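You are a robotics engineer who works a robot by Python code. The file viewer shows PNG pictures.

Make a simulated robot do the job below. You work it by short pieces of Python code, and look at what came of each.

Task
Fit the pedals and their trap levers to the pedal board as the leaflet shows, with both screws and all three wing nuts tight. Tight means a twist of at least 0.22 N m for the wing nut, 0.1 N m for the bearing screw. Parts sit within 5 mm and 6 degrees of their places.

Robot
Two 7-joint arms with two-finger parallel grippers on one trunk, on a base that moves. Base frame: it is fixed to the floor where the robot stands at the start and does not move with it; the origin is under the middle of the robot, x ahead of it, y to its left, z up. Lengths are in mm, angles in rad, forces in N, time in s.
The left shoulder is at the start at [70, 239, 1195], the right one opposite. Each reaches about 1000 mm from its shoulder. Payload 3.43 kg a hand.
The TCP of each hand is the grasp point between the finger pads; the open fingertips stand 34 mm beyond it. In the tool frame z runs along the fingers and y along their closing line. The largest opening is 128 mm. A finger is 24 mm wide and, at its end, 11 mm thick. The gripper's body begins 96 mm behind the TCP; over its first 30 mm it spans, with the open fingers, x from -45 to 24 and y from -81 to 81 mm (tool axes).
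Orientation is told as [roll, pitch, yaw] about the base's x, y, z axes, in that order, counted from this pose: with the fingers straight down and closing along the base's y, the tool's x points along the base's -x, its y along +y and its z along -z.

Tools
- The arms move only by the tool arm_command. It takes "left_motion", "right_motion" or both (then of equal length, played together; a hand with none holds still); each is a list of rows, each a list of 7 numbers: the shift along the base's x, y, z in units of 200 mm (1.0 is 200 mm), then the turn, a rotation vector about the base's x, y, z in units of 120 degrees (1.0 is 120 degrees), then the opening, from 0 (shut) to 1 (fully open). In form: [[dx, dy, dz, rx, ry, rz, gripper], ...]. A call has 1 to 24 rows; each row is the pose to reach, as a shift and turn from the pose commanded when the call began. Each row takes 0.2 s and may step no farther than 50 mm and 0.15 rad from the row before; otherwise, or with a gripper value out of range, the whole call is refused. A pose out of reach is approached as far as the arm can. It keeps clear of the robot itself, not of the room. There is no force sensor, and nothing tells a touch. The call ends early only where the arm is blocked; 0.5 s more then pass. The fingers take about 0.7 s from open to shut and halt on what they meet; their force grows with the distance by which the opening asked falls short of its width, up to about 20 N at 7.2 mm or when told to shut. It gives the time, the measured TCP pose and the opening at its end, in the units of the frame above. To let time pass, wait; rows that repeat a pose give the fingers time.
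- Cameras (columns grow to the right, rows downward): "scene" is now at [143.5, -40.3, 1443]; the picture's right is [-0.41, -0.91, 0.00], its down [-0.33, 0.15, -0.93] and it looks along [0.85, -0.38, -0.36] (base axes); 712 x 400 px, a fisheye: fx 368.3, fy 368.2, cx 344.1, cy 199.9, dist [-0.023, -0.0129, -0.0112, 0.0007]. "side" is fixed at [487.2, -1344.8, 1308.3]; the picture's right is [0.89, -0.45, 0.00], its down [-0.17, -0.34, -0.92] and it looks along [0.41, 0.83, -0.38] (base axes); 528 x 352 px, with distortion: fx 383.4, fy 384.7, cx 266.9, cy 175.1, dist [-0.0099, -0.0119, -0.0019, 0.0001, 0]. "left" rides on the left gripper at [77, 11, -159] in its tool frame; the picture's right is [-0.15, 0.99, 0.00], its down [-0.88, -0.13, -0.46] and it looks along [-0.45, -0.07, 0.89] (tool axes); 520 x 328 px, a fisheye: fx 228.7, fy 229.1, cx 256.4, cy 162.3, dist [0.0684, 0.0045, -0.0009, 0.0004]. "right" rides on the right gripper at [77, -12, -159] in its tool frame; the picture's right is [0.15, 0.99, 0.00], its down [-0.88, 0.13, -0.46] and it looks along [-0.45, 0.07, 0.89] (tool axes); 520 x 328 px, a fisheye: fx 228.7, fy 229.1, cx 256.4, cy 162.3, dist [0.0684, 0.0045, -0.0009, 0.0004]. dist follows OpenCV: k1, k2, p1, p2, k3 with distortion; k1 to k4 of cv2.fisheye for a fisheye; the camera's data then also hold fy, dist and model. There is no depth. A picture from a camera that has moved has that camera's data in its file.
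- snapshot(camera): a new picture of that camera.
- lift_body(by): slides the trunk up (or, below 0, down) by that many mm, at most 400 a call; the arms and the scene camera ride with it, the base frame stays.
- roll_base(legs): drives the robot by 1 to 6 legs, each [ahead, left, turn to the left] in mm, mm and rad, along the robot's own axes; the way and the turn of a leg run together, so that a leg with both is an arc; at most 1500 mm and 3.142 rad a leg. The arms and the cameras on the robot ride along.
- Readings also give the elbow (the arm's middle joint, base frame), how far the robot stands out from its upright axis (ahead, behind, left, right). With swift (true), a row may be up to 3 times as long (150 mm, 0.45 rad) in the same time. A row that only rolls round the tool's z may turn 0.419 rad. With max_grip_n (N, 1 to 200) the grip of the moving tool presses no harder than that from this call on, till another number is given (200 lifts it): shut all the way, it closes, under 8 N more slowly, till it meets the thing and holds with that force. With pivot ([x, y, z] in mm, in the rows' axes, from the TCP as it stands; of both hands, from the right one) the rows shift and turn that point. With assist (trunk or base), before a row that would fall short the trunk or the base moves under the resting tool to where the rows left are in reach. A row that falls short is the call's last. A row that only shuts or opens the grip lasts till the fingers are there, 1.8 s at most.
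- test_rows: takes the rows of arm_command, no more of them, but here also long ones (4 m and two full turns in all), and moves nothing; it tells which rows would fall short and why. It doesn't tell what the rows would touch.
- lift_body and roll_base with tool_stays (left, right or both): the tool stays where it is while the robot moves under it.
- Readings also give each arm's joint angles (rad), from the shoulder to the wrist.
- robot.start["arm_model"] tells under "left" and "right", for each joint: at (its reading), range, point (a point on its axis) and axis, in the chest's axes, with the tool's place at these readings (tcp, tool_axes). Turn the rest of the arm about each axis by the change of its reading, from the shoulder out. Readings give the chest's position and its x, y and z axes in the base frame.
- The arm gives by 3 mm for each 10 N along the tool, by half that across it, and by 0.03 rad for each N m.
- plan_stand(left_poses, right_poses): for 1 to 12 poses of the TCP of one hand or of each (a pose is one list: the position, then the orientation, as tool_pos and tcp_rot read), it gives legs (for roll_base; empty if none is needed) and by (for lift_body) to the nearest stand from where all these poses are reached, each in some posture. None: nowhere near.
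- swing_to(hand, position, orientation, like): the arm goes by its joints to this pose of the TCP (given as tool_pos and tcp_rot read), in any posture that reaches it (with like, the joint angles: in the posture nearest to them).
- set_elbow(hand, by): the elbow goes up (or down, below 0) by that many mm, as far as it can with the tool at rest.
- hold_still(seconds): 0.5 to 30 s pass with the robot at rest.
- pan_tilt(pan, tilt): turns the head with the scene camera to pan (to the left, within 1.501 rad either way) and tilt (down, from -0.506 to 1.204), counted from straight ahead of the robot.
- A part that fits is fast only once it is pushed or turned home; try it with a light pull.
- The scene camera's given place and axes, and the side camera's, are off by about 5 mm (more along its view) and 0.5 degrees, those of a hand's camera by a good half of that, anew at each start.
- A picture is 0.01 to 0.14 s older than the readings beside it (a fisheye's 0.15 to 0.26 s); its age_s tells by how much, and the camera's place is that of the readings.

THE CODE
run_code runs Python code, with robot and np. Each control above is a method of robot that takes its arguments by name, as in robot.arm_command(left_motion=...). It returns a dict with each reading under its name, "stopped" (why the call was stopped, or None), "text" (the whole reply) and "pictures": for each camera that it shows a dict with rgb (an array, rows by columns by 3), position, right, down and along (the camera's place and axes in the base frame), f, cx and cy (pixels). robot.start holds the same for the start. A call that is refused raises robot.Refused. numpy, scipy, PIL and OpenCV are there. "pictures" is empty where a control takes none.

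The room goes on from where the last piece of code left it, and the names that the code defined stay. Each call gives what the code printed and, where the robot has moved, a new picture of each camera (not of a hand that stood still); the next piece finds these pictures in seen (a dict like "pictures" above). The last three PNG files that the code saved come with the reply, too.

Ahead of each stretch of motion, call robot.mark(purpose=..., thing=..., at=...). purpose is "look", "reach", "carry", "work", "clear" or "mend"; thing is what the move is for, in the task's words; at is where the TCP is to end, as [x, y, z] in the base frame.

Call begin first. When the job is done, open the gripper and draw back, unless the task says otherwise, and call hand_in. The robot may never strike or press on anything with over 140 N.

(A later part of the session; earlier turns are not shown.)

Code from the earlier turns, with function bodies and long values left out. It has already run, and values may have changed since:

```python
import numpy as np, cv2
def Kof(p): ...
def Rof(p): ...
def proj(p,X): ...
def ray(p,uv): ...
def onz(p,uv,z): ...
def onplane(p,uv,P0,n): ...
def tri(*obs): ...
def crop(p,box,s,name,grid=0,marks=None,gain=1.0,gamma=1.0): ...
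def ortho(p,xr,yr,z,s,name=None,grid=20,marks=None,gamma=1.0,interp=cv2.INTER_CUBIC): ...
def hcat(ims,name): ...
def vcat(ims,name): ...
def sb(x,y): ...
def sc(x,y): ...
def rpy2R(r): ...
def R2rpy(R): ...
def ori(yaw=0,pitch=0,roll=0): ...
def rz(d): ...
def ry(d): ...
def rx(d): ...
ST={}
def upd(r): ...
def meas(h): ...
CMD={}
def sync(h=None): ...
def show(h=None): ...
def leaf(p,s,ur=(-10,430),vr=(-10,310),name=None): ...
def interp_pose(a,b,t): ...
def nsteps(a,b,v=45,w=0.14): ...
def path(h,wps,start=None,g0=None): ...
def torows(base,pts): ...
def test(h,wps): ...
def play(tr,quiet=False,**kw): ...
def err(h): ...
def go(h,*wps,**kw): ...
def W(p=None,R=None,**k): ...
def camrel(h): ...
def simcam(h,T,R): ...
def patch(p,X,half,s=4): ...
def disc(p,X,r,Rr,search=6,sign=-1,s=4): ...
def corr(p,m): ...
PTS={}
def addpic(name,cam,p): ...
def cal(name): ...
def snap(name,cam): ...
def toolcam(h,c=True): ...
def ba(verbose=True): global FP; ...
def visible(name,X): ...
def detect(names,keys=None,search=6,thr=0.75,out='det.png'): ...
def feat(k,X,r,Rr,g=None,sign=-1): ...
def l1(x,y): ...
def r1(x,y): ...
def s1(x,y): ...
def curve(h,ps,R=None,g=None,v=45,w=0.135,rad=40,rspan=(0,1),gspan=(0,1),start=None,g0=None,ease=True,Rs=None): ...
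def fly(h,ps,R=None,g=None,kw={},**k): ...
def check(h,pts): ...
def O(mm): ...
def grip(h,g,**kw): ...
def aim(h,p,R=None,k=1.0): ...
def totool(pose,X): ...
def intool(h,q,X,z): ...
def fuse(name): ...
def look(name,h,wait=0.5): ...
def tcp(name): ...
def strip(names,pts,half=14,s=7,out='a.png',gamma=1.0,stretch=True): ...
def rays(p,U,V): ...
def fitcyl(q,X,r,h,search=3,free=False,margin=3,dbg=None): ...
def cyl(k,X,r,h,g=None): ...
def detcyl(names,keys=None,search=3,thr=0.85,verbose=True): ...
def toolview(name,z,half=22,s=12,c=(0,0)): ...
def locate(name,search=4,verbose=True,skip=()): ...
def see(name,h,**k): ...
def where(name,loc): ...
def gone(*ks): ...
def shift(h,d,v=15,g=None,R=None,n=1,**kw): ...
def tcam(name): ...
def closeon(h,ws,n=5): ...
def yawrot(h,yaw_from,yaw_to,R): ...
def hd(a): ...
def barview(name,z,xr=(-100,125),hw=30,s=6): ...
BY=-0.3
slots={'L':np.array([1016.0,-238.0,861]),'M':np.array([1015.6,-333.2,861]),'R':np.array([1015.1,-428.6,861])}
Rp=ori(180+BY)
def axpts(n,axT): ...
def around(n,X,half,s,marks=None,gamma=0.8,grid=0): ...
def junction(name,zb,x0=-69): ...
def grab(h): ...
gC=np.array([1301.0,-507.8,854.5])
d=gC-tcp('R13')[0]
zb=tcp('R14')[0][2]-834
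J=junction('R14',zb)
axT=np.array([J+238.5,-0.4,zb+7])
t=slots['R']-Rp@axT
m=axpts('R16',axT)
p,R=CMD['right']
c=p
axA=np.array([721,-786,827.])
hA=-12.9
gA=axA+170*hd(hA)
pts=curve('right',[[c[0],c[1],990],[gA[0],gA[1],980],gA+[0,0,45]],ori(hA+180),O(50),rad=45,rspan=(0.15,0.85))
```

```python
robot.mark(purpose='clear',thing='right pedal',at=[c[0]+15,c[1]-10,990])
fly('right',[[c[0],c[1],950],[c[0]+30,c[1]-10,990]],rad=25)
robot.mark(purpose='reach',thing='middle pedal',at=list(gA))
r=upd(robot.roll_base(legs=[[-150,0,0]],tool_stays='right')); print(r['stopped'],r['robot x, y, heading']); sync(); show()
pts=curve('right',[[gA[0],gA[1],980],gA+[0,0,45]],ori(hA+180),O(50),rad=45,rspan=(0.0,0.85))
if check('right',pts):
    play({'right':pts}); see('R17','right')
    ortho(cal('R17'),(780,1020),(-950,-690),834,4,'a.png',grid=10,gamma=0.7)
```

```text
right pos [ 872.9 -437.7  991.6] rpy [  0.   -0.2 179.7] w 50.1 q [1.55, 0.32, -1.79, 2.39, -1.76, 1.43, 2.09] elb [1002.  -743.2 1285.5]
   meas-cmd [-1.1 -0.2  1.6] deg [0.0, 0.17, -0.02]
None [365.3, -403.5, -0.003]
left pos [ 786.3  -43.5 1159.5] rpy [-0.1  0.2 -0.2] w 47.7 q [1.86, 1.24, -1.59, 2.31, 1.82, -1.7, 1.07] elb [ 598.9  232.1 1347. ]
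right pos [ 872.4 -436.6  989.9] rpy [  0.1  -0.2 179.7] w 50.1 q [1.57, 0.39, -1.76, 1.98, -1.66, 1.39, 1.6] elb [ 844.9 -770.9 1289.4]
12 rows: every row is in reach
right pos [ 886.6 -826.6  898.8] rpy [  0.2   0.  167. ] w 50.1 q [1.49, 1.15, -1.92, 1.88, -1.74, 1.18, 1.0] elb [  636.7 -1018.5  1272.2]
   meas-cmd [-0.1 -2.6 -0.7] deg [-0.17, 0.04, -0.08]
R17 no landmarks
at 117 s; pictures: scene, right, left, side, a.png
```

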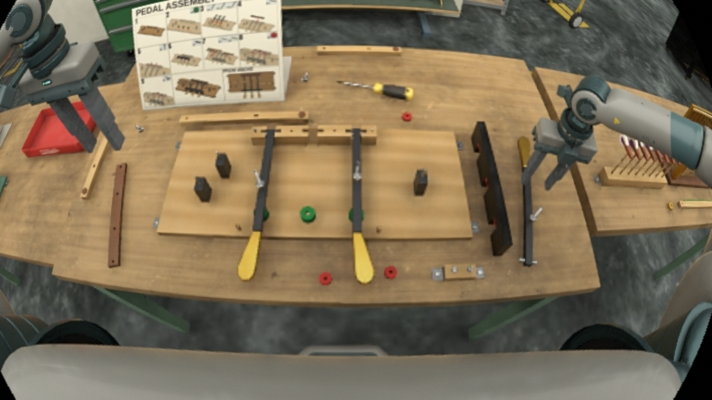

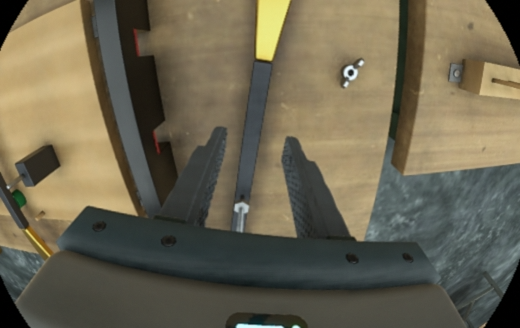

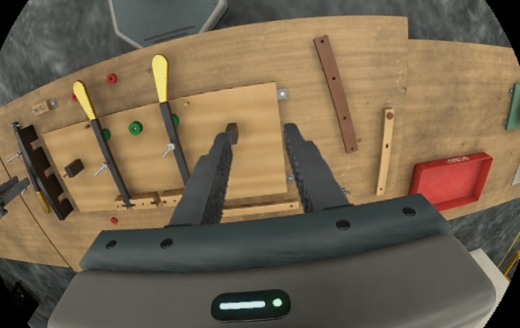

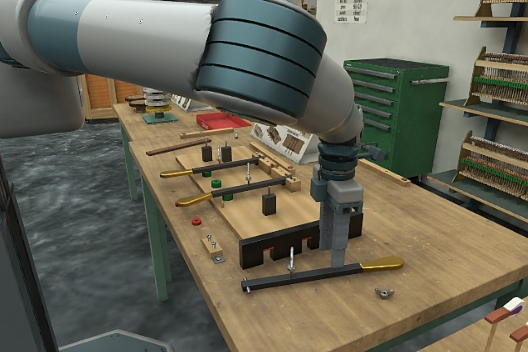

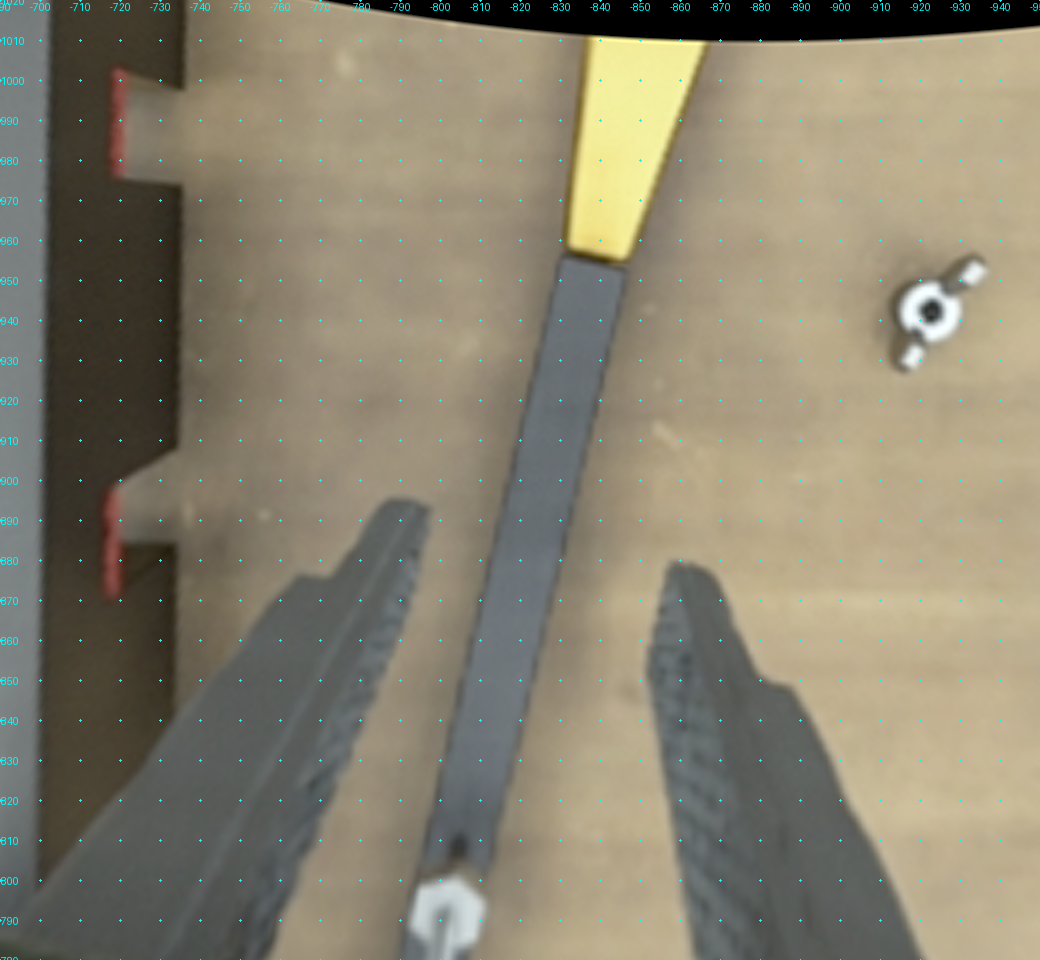

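```python
gA=np.array([888.7,-823.0,854.5]); d=gA-tcp('R17')[0]
fly('right',[CMD['right'][0]+d*[1,1,0.3],CMD['right'][0]+d],g=O(40))
grab('right'); look('R18','right'); print(ST['right_grip_width'])
zb=tcp('R18')[0][2]-834; print(zb)
assert 16.5<ST['right_grip_width']<19
axT=np.array([68-238,-0.4,zb+7]); Rp0=ori(BY); t=slots['M']-Rp0@axT
robot.mark(purpose='carry',thing='middle pedal',at=list(t))
c=CMD['right'][0]
pts=curve('right',[[c[0],c[1],1005],[t[0]+10,t[1],1005],t+[0,0,19]],Rp0,rad=50,rspan=(0.15,0.8),v=40,Rs=yawrot('right',-193,0,Rp0))
if check('right',pts):
    play({'right':pts}); see('R19','right',skip=('gp2',))
    print(slots['M']-where('R19',axT))
    snap('L18','left'); locate('L18',skip=('gp2',)); snap('D1','side'); m=[where('R19',axT+np.array(d)) for d in([0,21.5,0],[0,-21.5,0],[-10,9,-7],[-10,-9,-7])]
    hcat([around('L18',m[0],30,12,m),around('D1',m[0],30,12,m)],'a.png')
    hcat([ortho(tcam(n),(-100,125),(-30,30),zb,6,None,grid=10,gamma=0.65) for n in('R18','R19')],'b.png')
```

```text
right pos [ 889.6 -821.9  855.6] rpy [  0.2  -0.1 167. ] w 39.7 q [1.4, 1.1, -1.92, 1.82, -1.79, 1.11, 1.01] elb [  652.  -1006.7  1253.7]
   meas-cmd [ 0.8 -0.9  1.5] deg [-0.2, 0.16, -0.08]
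17.6
20.621478560148034
33 rows: every row is in reach
right pos [ 846.7 -333.5  908.8] rpy [ 0.1  0.4 -0.5] w 17.6 q [1.44, 0.12, -1.86, 1.8, -1.77, 1.31, -1.41] elb [ 859.4 -660.2 1239.1]
   meas-cmd [ 1.1 -1.6  1.2] deg [0.06, 0.4, -0.16]
R19 marks {'cap2': 0.2, 'cap3': 0.1, 'dL': 0.3, 'dR': 0.2}
   tcp [ 846.9 -333.   907.3] rpy [0.05, 0.3, -0.5] cmd [ 845.6 -331.9  907.6]
[ -1.2   1.7 -17.7]
L18 marks {'r3': 0.1, 'cap0': 0.1, 'cap1': 0.2, 'cap2': 0.5, 'cap3': 0.1, 'la_mid': 0.2, 'la_end': 0.2, 'hL': 0.2, 'hR': 0.2}
   tcp [ 787.8  -41.4 1159. ] rpy [-0.1, 0.14, -0.13] cmd [ 786.3  -43.5 1159.5]
at 129 s; pictures: scene, right, side, a.png, b.png
```

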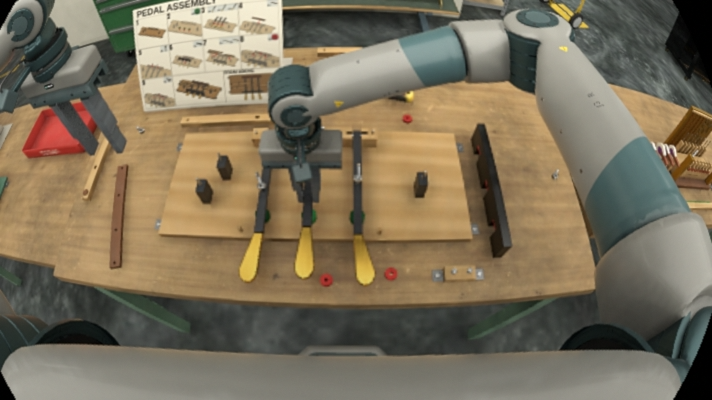

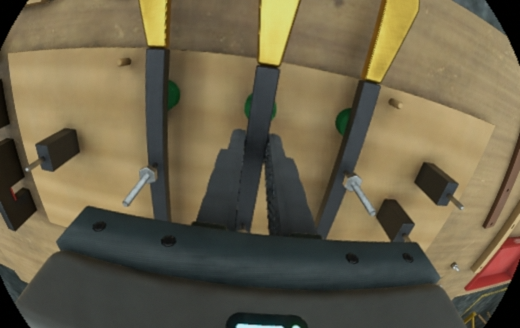

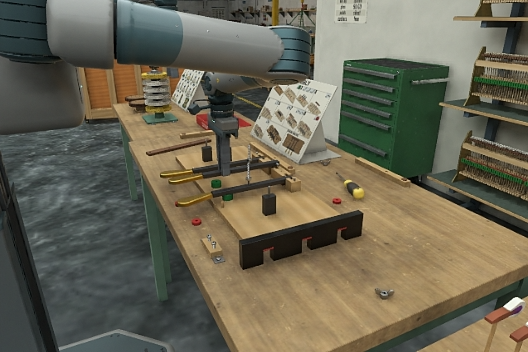

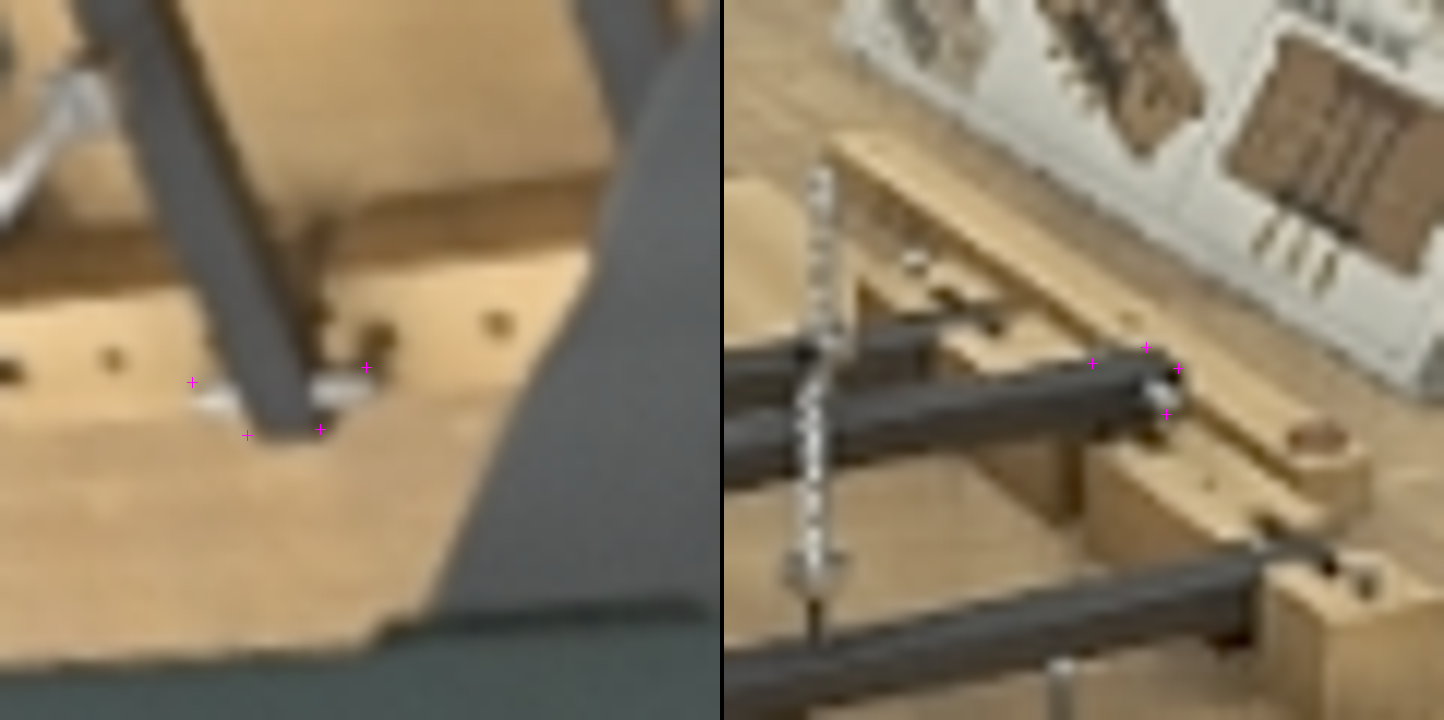

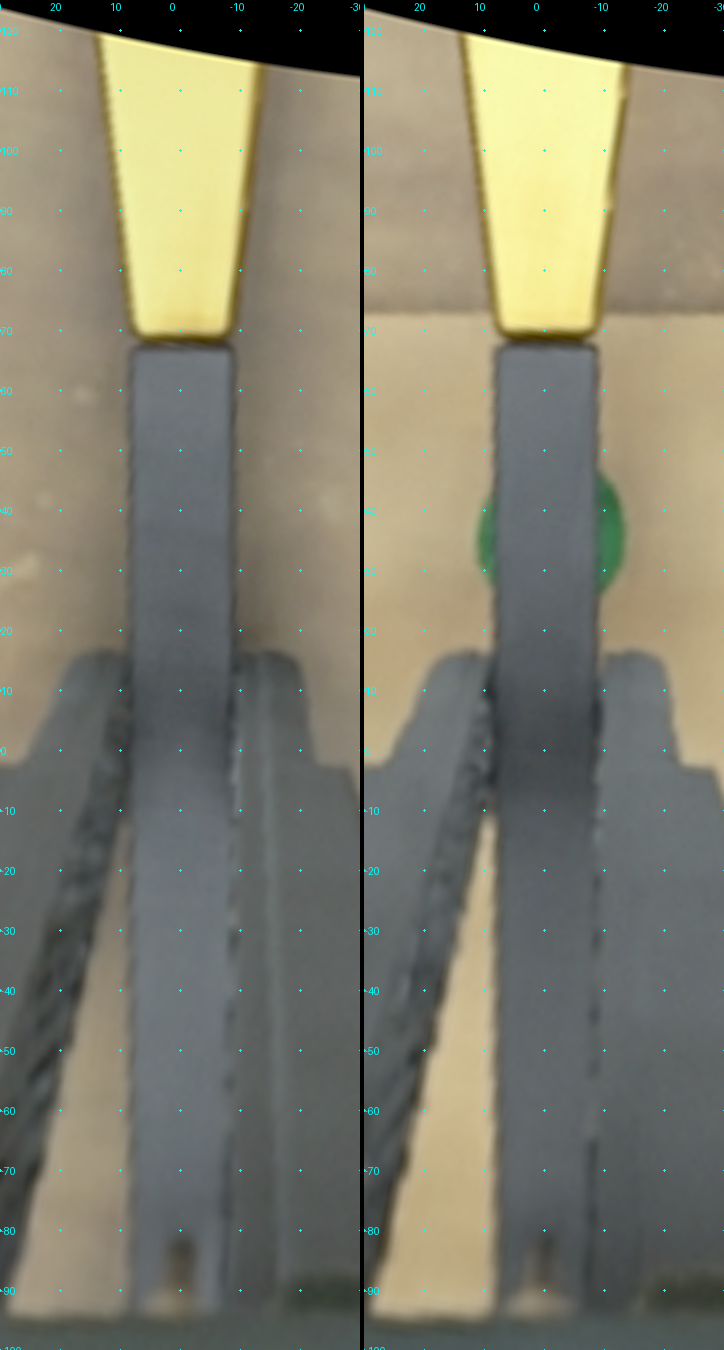

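```python
q=cal('R19'); zt_=tcp('R19')[0][2]-zb
vcat([ortho(q,(760,800),(-460,-210),868,6.5,None,grid=5,gamma=0.65),ortho(q,(760,800),(-460,-210),zt_,6.5,None,grid=5,gamma=0.65)],'a.png')
o1=disc(cal('L18'),where('R19',axT+[0,15,0]),3,6,5,sign=1); print(o1,where('R19',axT+[0,15,0]))
for dz in(0,3,6):
    X=where('R19',axT)+[0,0,dz]; print(dz,proj(cal('L18'),X),proj(cal('D1'),X))
u,v=np.round(proj(cal('L18'),m[0])).astype(int); print('seen L18',u-30+285/12-.5,v-30+395/12-.5)
```

```text
(array([1016.9, -319.9,  878.8]), 0.0) [1016.9 -319.9  878.8]
0 [155.7 204.8] [274.2 162.9]
3 [155.3 205.5] [274.2 162. ]
6 [154.9 206.2] [274.2 161.1]
seen L18 156.25 206.41666666666666
at 129 s; pictures: a.png
```

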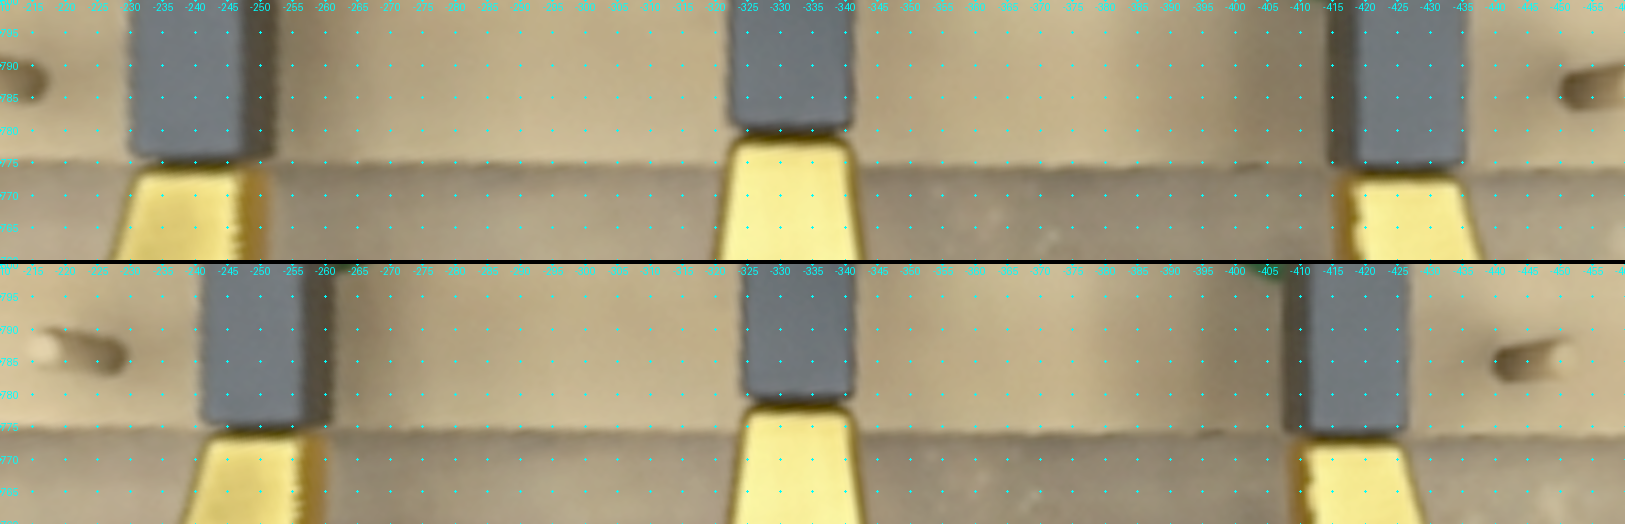

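```python
axT[0]=-172.6
go('right',W(None,rz(0.2)@CMD['right'][1],d=[-4.1,0.6,-2],n=2),W(d=[0,0,-16.8],v=4))
see('R20','right',skip=('gp2',)); print(slots['M']-where('R20',axT))
snap('L18','left'); locate('L18',skip=('gp2',),verbose=False); snap('D1','side'); m=[where('R20',axT+np.array(d)) for d in([0,21.5,0],[0,-21.5,0],[-10,9,-7],[-10,-9,-7])]
hcat([around('L18',m[0],30,12,m),around('D1',m[0],30,12,m)],'a.png')
ortho(cal('R20'),(760,800),(-460,-210),868,6.5,'b.png',grid=5,gamma=0.65)
```

```text
right pos [ 842.8 -332.1  889.7] rpy [0.  0.3 0. ] w 17.6 q [1.41, 0.12, -1.88, 1.79, -1.8, 1.29, -1.41] elb [ 859.3 -653.2 1225.4]
   meas-cmd [ 1.3 -0.8  0.9] deg [0.0, 0.29, 0.1]
R20 marks {'cap2': 0.0, 'dL': 0.0, 'dR': 0.1}
   tcp [ 842.6 -331.6  888.7] rpy [-0.08, 0.36, -0.01] cmd [ 841.5 -331.3  888.8]
[ 0.5 -1.1  1. ]
at 131 s; pictures: scene, right, side, a.png, b.png
```

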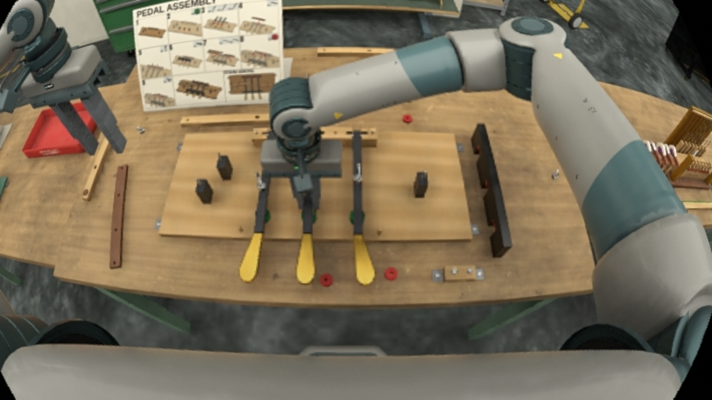

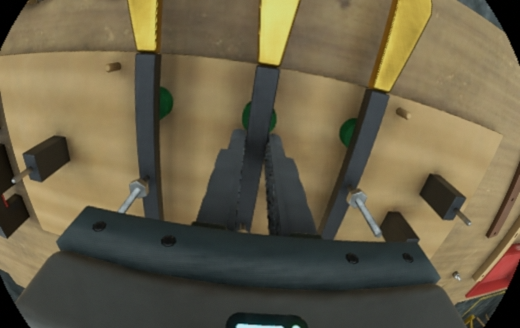

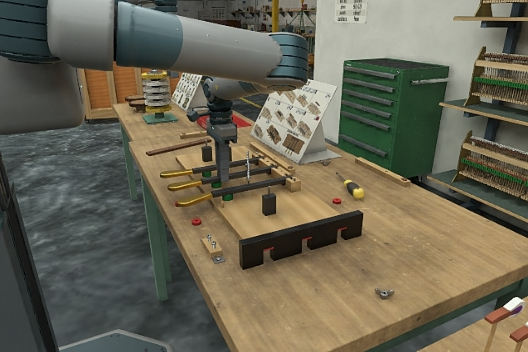

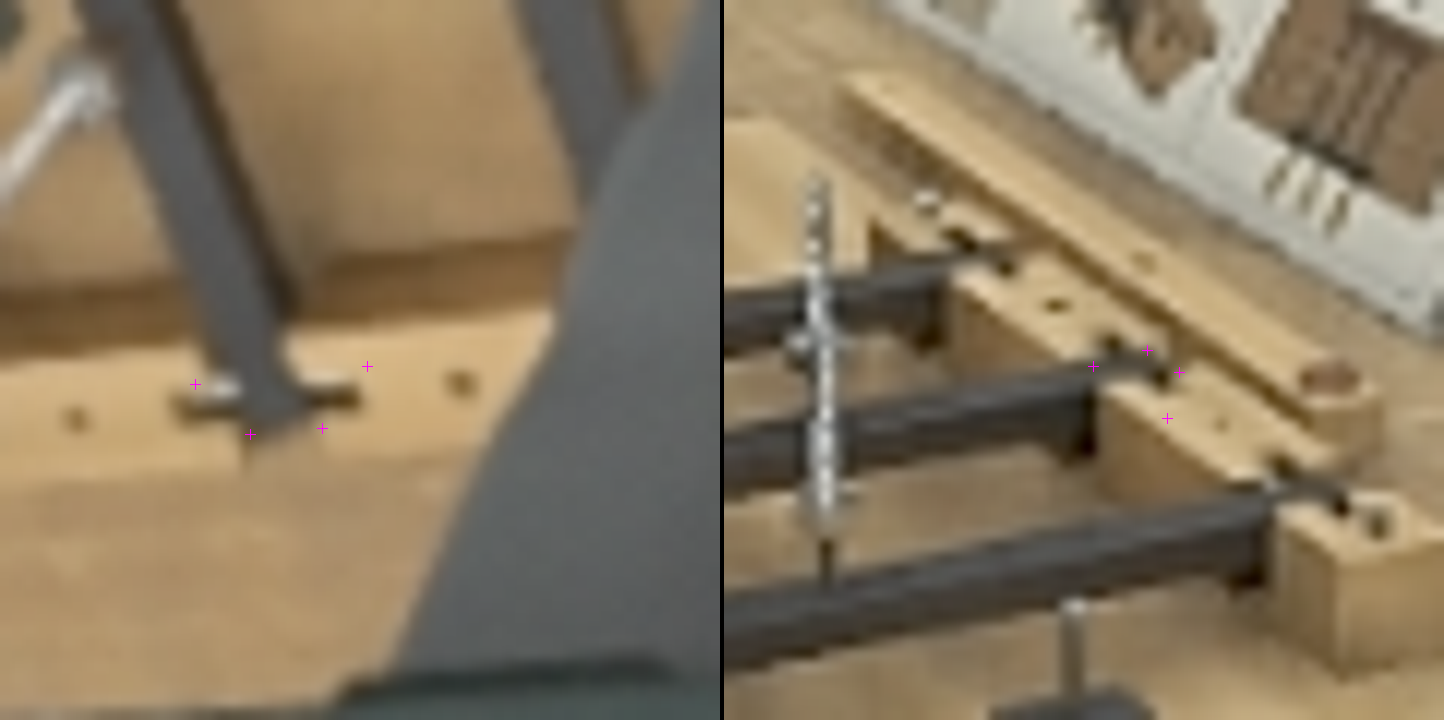

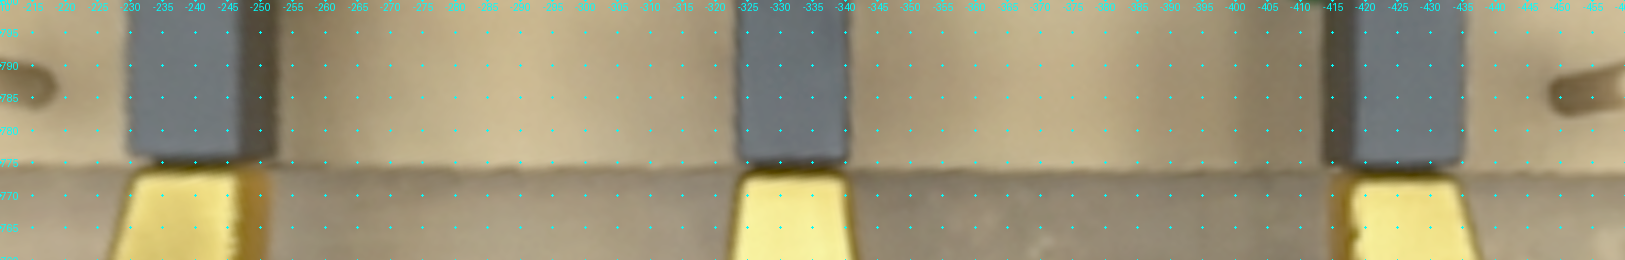

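```python
gone('gp2')
scr=[tri((cal('S1'),s1(1207,641)),(cal('R1'),r1(655,239)),(cal('D0'),sb(310,613))),tri((cal('S1'),s1(1251,636)),(cal('R1'),r1(601,231)),(cal('D0'),sb(327,638)))]; print(scr)
robot.mark(purpose='clear',thing='middle pedal',at=list(CMD['right'][0]+[0,0,100]))
p,R=CMD['right']; play({'right':[(p,R,O(30)),(p,R,O(44)),(p,R,O(44))]},quiet=True)
r=upd(robot.lift_body(by=100)); print(r['stopped'],r['chest position']); sync()
cc_=(PTS['cap0']+PTS['cap3'])/2; hcap=np.degrees(np.arctan2(*(PTS['cap3']-PTS['cap0'])[[1,0]])); print(cc_,hcap)
s0=scr[0][0]
pl=curve('left',[[cc_[0],cc_[1],990],[cc_[0],cc_[1],900]],ori(hcap),O(56),rad=60,rspan=(0,0.8))
c=CMD['right'][0]
pr=curve('right',[[c[0]-20,c[1]-40,1000],[s0[0]+8,s0[1],985],[s0[0]+8,s0[1],925]],ori(0),O(26),rad=50)
if check('left',pl)&check('right',pr):
    robot.mark(purpose='reach',thing='bearing cap',at=[cc_[0],cc_[1],855])
    play({'left':pl,'right':pr}); see('L19','left'); look('R21','right',0); locate('R21')
    crop(cal('R21'),(200,80,320,170),10,'a.png',grid=10,gamma=0.8)
```

```text
[(array([ 702.7, -610.9,  850.8]), array([0.2, 0.5, 0.3])), (array([ 703. , -642.7,  849.8]), array([0.4, 0.5, 0.2]))]
None [370.9, -398.2, 1404.1]
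[831.1 136.6 829.9] 13.83450953561491
11 rows: every row is in reach
10 rows: every row is in reach
left pos [831.4 136.7 899.8] rpy [-0.1  0.1 14. ] w 56.9 q [1.29, 1.27, -1.96, 1.7, 1.37, -0.92, 0.76] elb [ 578.5  238.3 1346.7]
   meas-cmd [ 0.3  0.1 -0.2] deg [-0.13, 0.03, 0.15]
right pos [ 711.5 -612.   927.3] rpy [-0.1  0.   0.1] w 25.4 q [1.31, 0.78, -2.15, 2.36, -2.28, 1.22, -1.37] elb [ 744.7 -916.7 1301.7]
   meas-cmd [ 0.8 -1.1  2.3] deg [-0.11, -0.0, 0.06]
L19 marks {'cap1': 0.1, 'cap2': 0.1, 'hL': 0.0}
   tcp [831.  137.7 899.7] rpy [-0.16, -0.01, 14.07] cmd [831.1 136.6 900. ]
R21 marks {'r1': 0.1, 'r2': 0.1, 'dR': 0.1}
   tcp [ 711.5 -612.2  925.9] rpy [-0.2, 0.07, 0.01] cmd [ 710.7 -610.9  925. ]
at 138 s; pictures: scene, right, left, side, a.png
```

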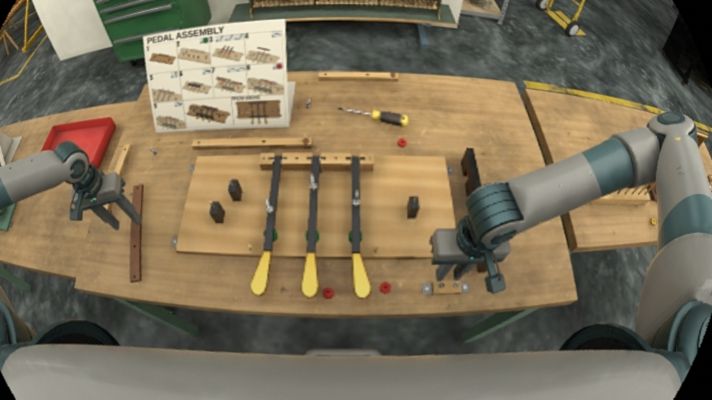

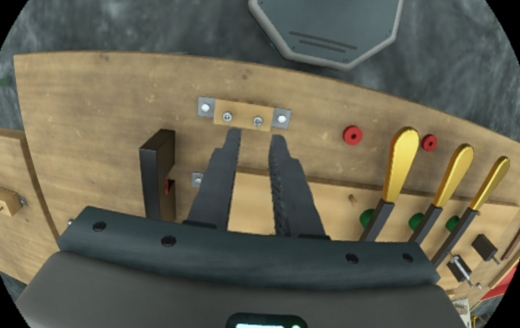

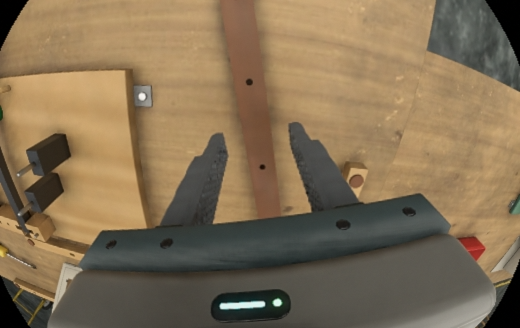

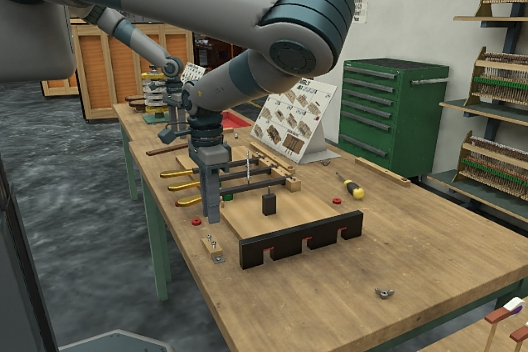

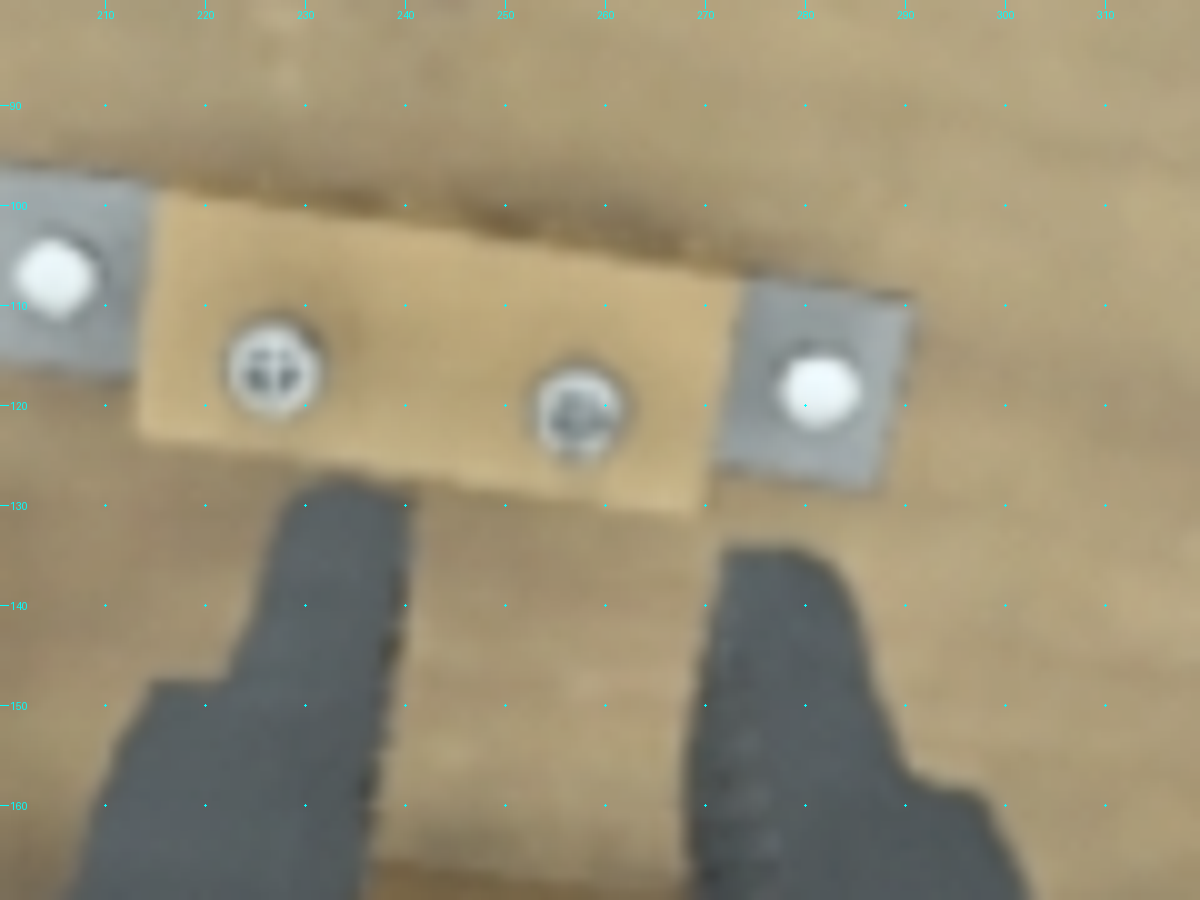

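```python
cc_=(PTS['cap1']+PTS['cap2'])/2
d=np.r_[cc_[:2],854.5]-tcp('L19')[0]
fly('left',[CMD['left'][0]+d*[1,1,0.3],CMD['left'][0]+d],rz(-0.2)@CMD['left'][1],g=O(44))
p,R=CMD['left']; play({'left':[(p,R,O(w)) for w in(36,32,28,24,24)]},max_grip_n=200,quiet=True); grip('left',O(20),quiet=True)
see('L20','left',skip=('cap0','cap1','cap2','cap3')); print(ST['left_grip_width'])
zc=tcp('L20')[0][2]-829.9; print(zc)
h1=disc(tcam('L20'),[47.5,0,zc],3,10); h2=disc(tcam('L20'),[-47.5,0,zc],3,10); print(h1,h2)
ortho(tcam('L20'),(-100,125),(-30,30),zc,5,'a.png',grid=10,gamma=0.65)
```

```text
left pos [830.8 136.  855.2] rpy [-0.3  0.2 13.3] w 45.7 q [1.2, 1.21, -1.97, 1.61, 1.36, -0.84, 0.74] elb [ 599.2  230.3 1322.7]
   meas-cmd [-0.5  0.5  0.4] deg [-0.39, 0.14, -0.28]
L20 no landmarks
29.2
25.80633080478458
(array([46.8, -0.2, 25.8]), 0.9650927782058716) (array([-48.8,  -0.1,  25.8]), 0.973895788192749)
at 142 s; pictures: scene, left, side, a.png
```

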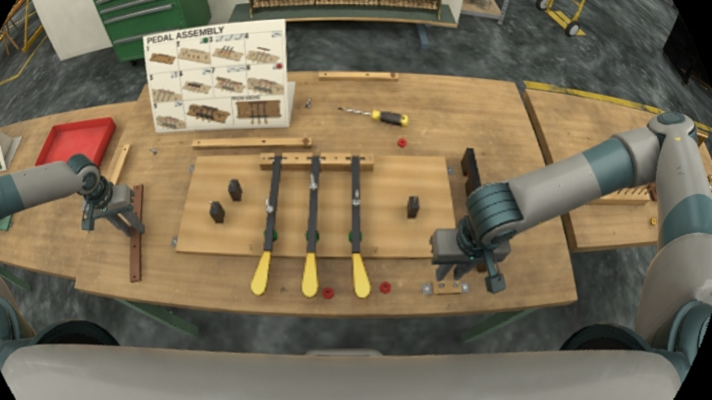

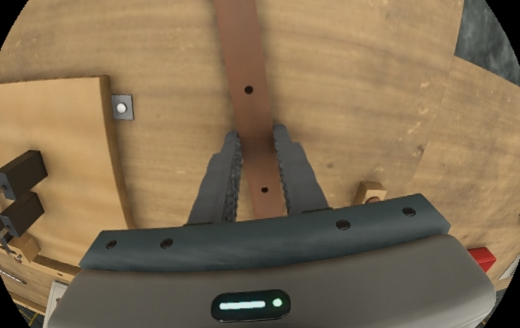

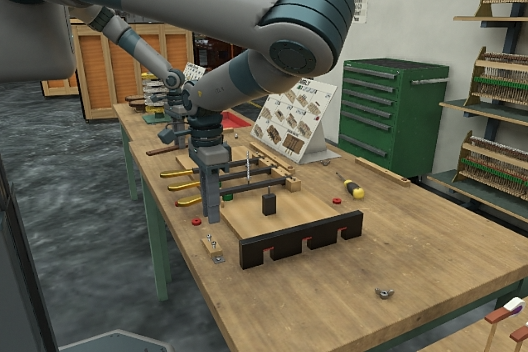

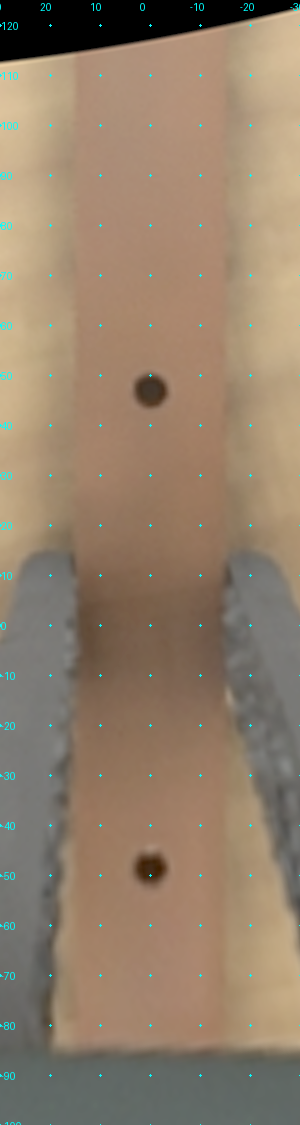

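```python
gone('cap0','cap1','cap2','cap3')
C=ba()
strip(['R10','R11','R12','R19','L8','L13','L14','L19','L1'],{'tL1':[868,-107,914],'tL2':[925,-143,914]},half=16,s=6,out='a.png',stretch=False,gamma=0.7)
strip(['R5','R6','R7','R15','R16','R19','R20','R1'],{'tR':[884,-558,914]},half=16,s=6,out='b.png',stretch=False,gamma=0.7)
```

```text
left [-1.   1.   2.2] [-0.16, 0.35, 0.03] +- [0.2 0.4 0.7] [0.06, 0.04, 0.04]
right [ 1.2 -3.   6. ] [-0.11, 0.12, -0.16] +- [0.2 0.4 0.7] [0.07, 0.04, 0.04]
scene [ 4.1 -1.2  0.4] [-0.19, -0.05, -0.16] +- [0.9 1.1 0.9] [0.09, 0.07, 0.06]
side [-1.9 -0.1 -2.3] [0.08, -0.03, 0.18] +- [3.  3.2 2.3] [0.16, 0.15, 0.12]
finger [11.5  1.  33.4] cost 58.9 n 929
{'L0': 0.13, 'L1': 0.09, 'R0': 0.08, 'R1': 0.12, 'S0': 0.09, 'S1': 0.11, 'S2': 0.15, 'D0': 0.1, 'L4': 0.07, 'L5': 0.05, 'L6': 0.07, 'L7': 0.07, 'L8': 0.08, 'L9': 0.07, 'L10': 0.11, 'L11': 0.09, 'L12': 0.02, 'L13': 0.13, 'L14': 0.09, 'S5': 0.09, 'R2': 0.11, 'L15': 0.07, 'R3': 0.06, 'R4': 0.05, 'R5': 0.07, 'R6': 0.04, 'R7': 0.04, 'S6': 0.14, 'R10': 0.08, 'L16': 0.06, 'R11': 0.06, 'L17': 0.06, 'R12': 0.05, 'R13': 0.04, 'R14': 0.05, 'R15': 0.05, 'R16': 0.06, 'R19': 0.14, 'L18': 0.13, 'R20': 0.05, 'L19': 0.06, 'R21': 0.04, 'left': 0.2, 'right': 0.32}
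at 142 s; pictures: a.png, b.png
```

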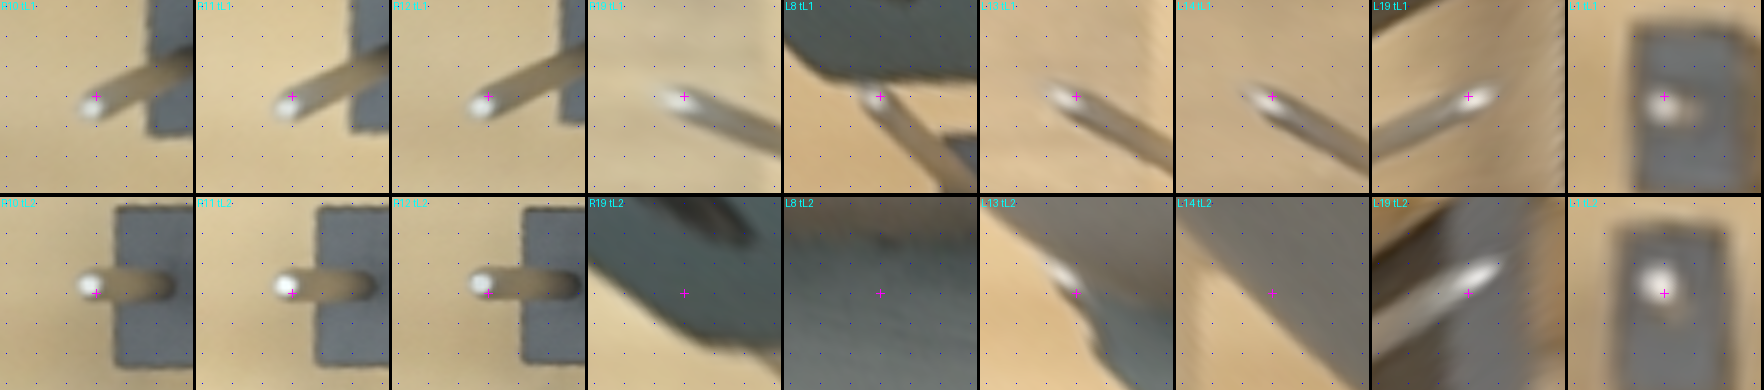

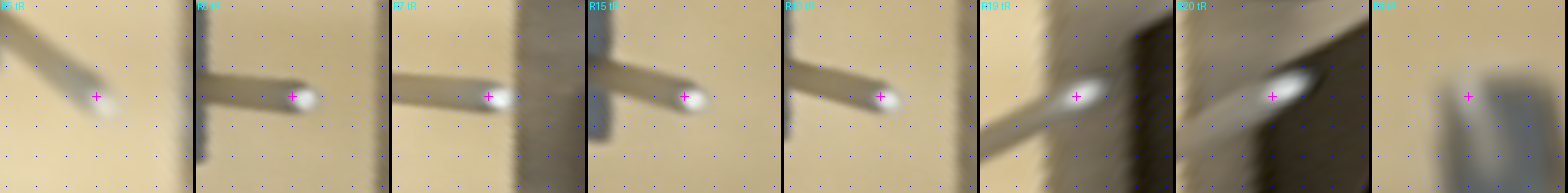

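```python
src=open('lib4.py').read().replace("P=patch(p,X,half,s); g=P.sum(2)","P=patch(p,X,half,s); g=P.sum(2) if sign<0 else np.ascontiguousarray(P[...,2]*2-P[...,0]*0.5)")
open('lib4.py','w').write(src); i=src.index('def disc('); j=src.index('MOUNT={'); exec(src[i:j])
for k,X in {'tL1':[866.8,-106.8,915],'tL2':[926.3,-142.7,915],'tR':[883.8,-558.7,915]}.items(): feat(k,X,2.2,6.5,'tp',1)
nm=['R10','R11','R12','R19','L13','L14','L19','L1','R5','R6','R7','R15','R16','R20','L15','L16','R2','S5','S1']
detect(nm,keys=['tL1','tL2','tR'],search=3,thr=0.72)
C=ba(False)
for k in C: print(k,PTS[k],C[k])
```

```text
g1 [699.9   0.8 835.6] [0.3 0.3 0.8]
g2 [758.9 -90.9 835.6] [0.5 0.5 0.8]
g3 [1167.5 -319.4  835.6] [0.4 0.4 0.8]
r1 [ 696.  -368.6  827.8] [0.3 0.3 0.8]
r2 [ 708.3 -491.6  827.9] [0.3 0.3 0.8]
r3 [1101.7 -555.6  827.9] [0.4 0.4 0.8]
cap0 [705.3 105.5 829.7] [0.4 0.4 0.8]
cap1 [785.4 125.1 829.7] [0.4 0.4 0.8]
cap2 [877.6 147.9 829.6] [0.4 0.4 0.8]
cap3 [957.5 167.6 829.6] [0.4 0.5 0.8]
la_mid [959.5 259.9 837.3] [0.5 0.6 0.8]
la_end [1089.4  259.2  837.3] [0.6 0.6 0.8]
lb_mid [1096.  -185.9  837.3] [0.4 0.4 0.8]
hL [1015.8 -285.7  869.4] [0.3 0.3 0.8]
hR [1015.5 -380.8  869.4] [0.3 0.3 0.8]
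knot [ 703.  -269.6  819.3] [0.4 0.4 0.9]
g2old [ 718.2 -140.   835.6] [0.4 0.3 0.8]
p1 [ 821.1 -237.5  837.7] [0.5 0.6 0.8]
p2 [ 820.5 -332.3  837.6] [0.3 0.3 0.8]
p3 [ 820.  -427.5  837.7] [0.3 0.3 0.8]
dL [ 790.3 -193.7  837.7] [0.3 0.3 0.8]
dR [ 788.7 -470.3  837.6] [0.3 0.3 0.8]
gp1 [ 821.5 -237.   837.6] [0.3 0.3 0.8]
sL [1016.2 -203.5  869.4] [0.5 0.6 0.8]
sR [1014.6 -463.2  869.4] [0.4 0.4 0.8]
gp2 [ 820.2 -331.5  837.7] [0.3 0.3 0.8]
gp3 [ 819.6 -426.7  837.7] [0.4 0.5 0.8]
tL1 [ 866.5 -106.7  915.1] [0.2 0.3 0.7]
tL2 [ 926.5 -142.3  915.1] [0.3 0.3 0.8]
tR [ 883.9 -558.3  915.2] [0.3 0.4 0.8]
at 142 s; pictures: det.png
```

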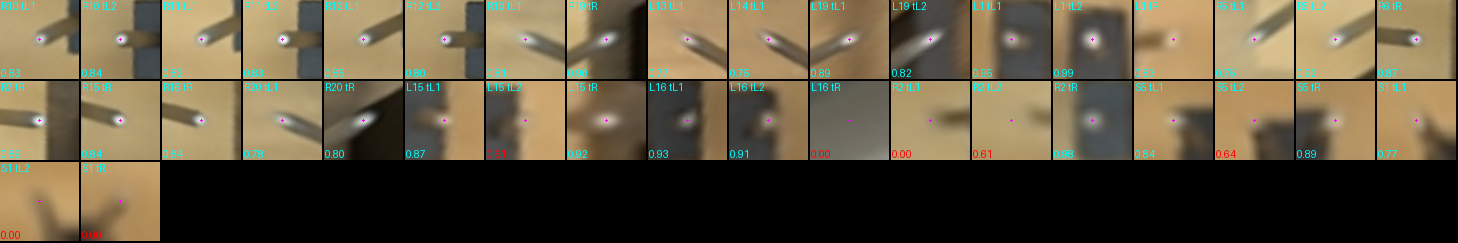

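```python
capC=(PTS['hL']+PTS['hR']+PTS['sL']+PTS['sR'])/4; print(capC, np.degrees(np.arctan2(*(PTS['sL']-PTS['sR'])[[0,1]])))
capT=np.array([-0.6,-0.15,35.0])   # centre of the cap's underside in the tool
Rc=ori(-90-0.33); t=capC-Rc@capT
robot.mark(purpose='carry',thing='bearing cap',at=list(t))
c=CMD['left'][0]
pts=curve('left',[[c[0],c[1],1005],[t[0],t[1],1005],t+[0,0,16]],Rc,rad=55,rspan=(0.15,0.8),v=42)
if check('left',pts):
    play({'left':pts}); see('L21','left',skip=('hL','hR','sL','sR'))
    snap('S7','scene'); locate('S7',skip=('hL','hR','sL','sR'))
    print(capC-where('L21',capT))
    for s_ in(130,47.5,-47.5,-130):
        X=where('L21',capT+[s_,0,-10]); print(s_,X,disc(cal('S7'),X,3,10))
    print(disc(tcam('L21'),[47.5,0,25],3,10),disc(tcam('L21'),[-47.5,0,25],3,10))
    strip(['R15','R16','R19','R20','L18','L19','R21','L21','S7'],{'uL':[869,-238,940],'uM':[925,-333,940],'uR':[885,-428,940]},half=16,s=6,out='a.png',stretch=False,gamma=0.7)
```

```text
[1015.5 -333.3  869.4] 0.35187126612012193
21 rows: every row is in reach
left pos [1015.6 -333.2  920.5] rpy [  0.3   0.1 -90.4] w 29.2 q [1.33, 0.28, -1.87, 1.31, 1.42, -1.16, -0.48] elb [ 842.7  -71.8 1297.3]
   meas-cmd [-0.1 -0.5  0.1] deg [0.06, -0.29, -0.08]
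L21 marks {'r1': 0.0}
   tcp [1016.1 -332.2  920.4] rpy [0.31, -0.01, -90.34] cmd [1015.7 -332.7  920.4]
S7 marks {'r1': 0.1, 'r2': 0.2, 'r3': 0.2, 'la_mid': 0.1, 'la_end': 0.2, 'lb_mid': 0.1, 'knot': 0.3, 'dL': 0.0, 'dR': 0.5}
[ -0.7  -0.5 -16. ]
130 [1016.9 -202.8  895.4] (array([1016.6, -202.7,  895.4]), 0.9305211901664734)
47.5 [1016.4 -285.3  895.4] (array([1015.8, -284.8,  895.4]), 0.9629392027854919)
-47.5 [1015.8 -380.3  895.4] (array([1016.1, -379.6,  895.4]), 0.9252733588218689)
-130 [1015.4 -462.8  895.4] (array([1016.3, -462.3,  895.4]), 0.9297317862510681)
(array([46.5, -0.4, 25. ]), 0.8709835410118103) (array([-48.3,  -0.1,  25. ]), 0.9767029881477356)
at 148 s; pictures: scene, left, side, a.png
```

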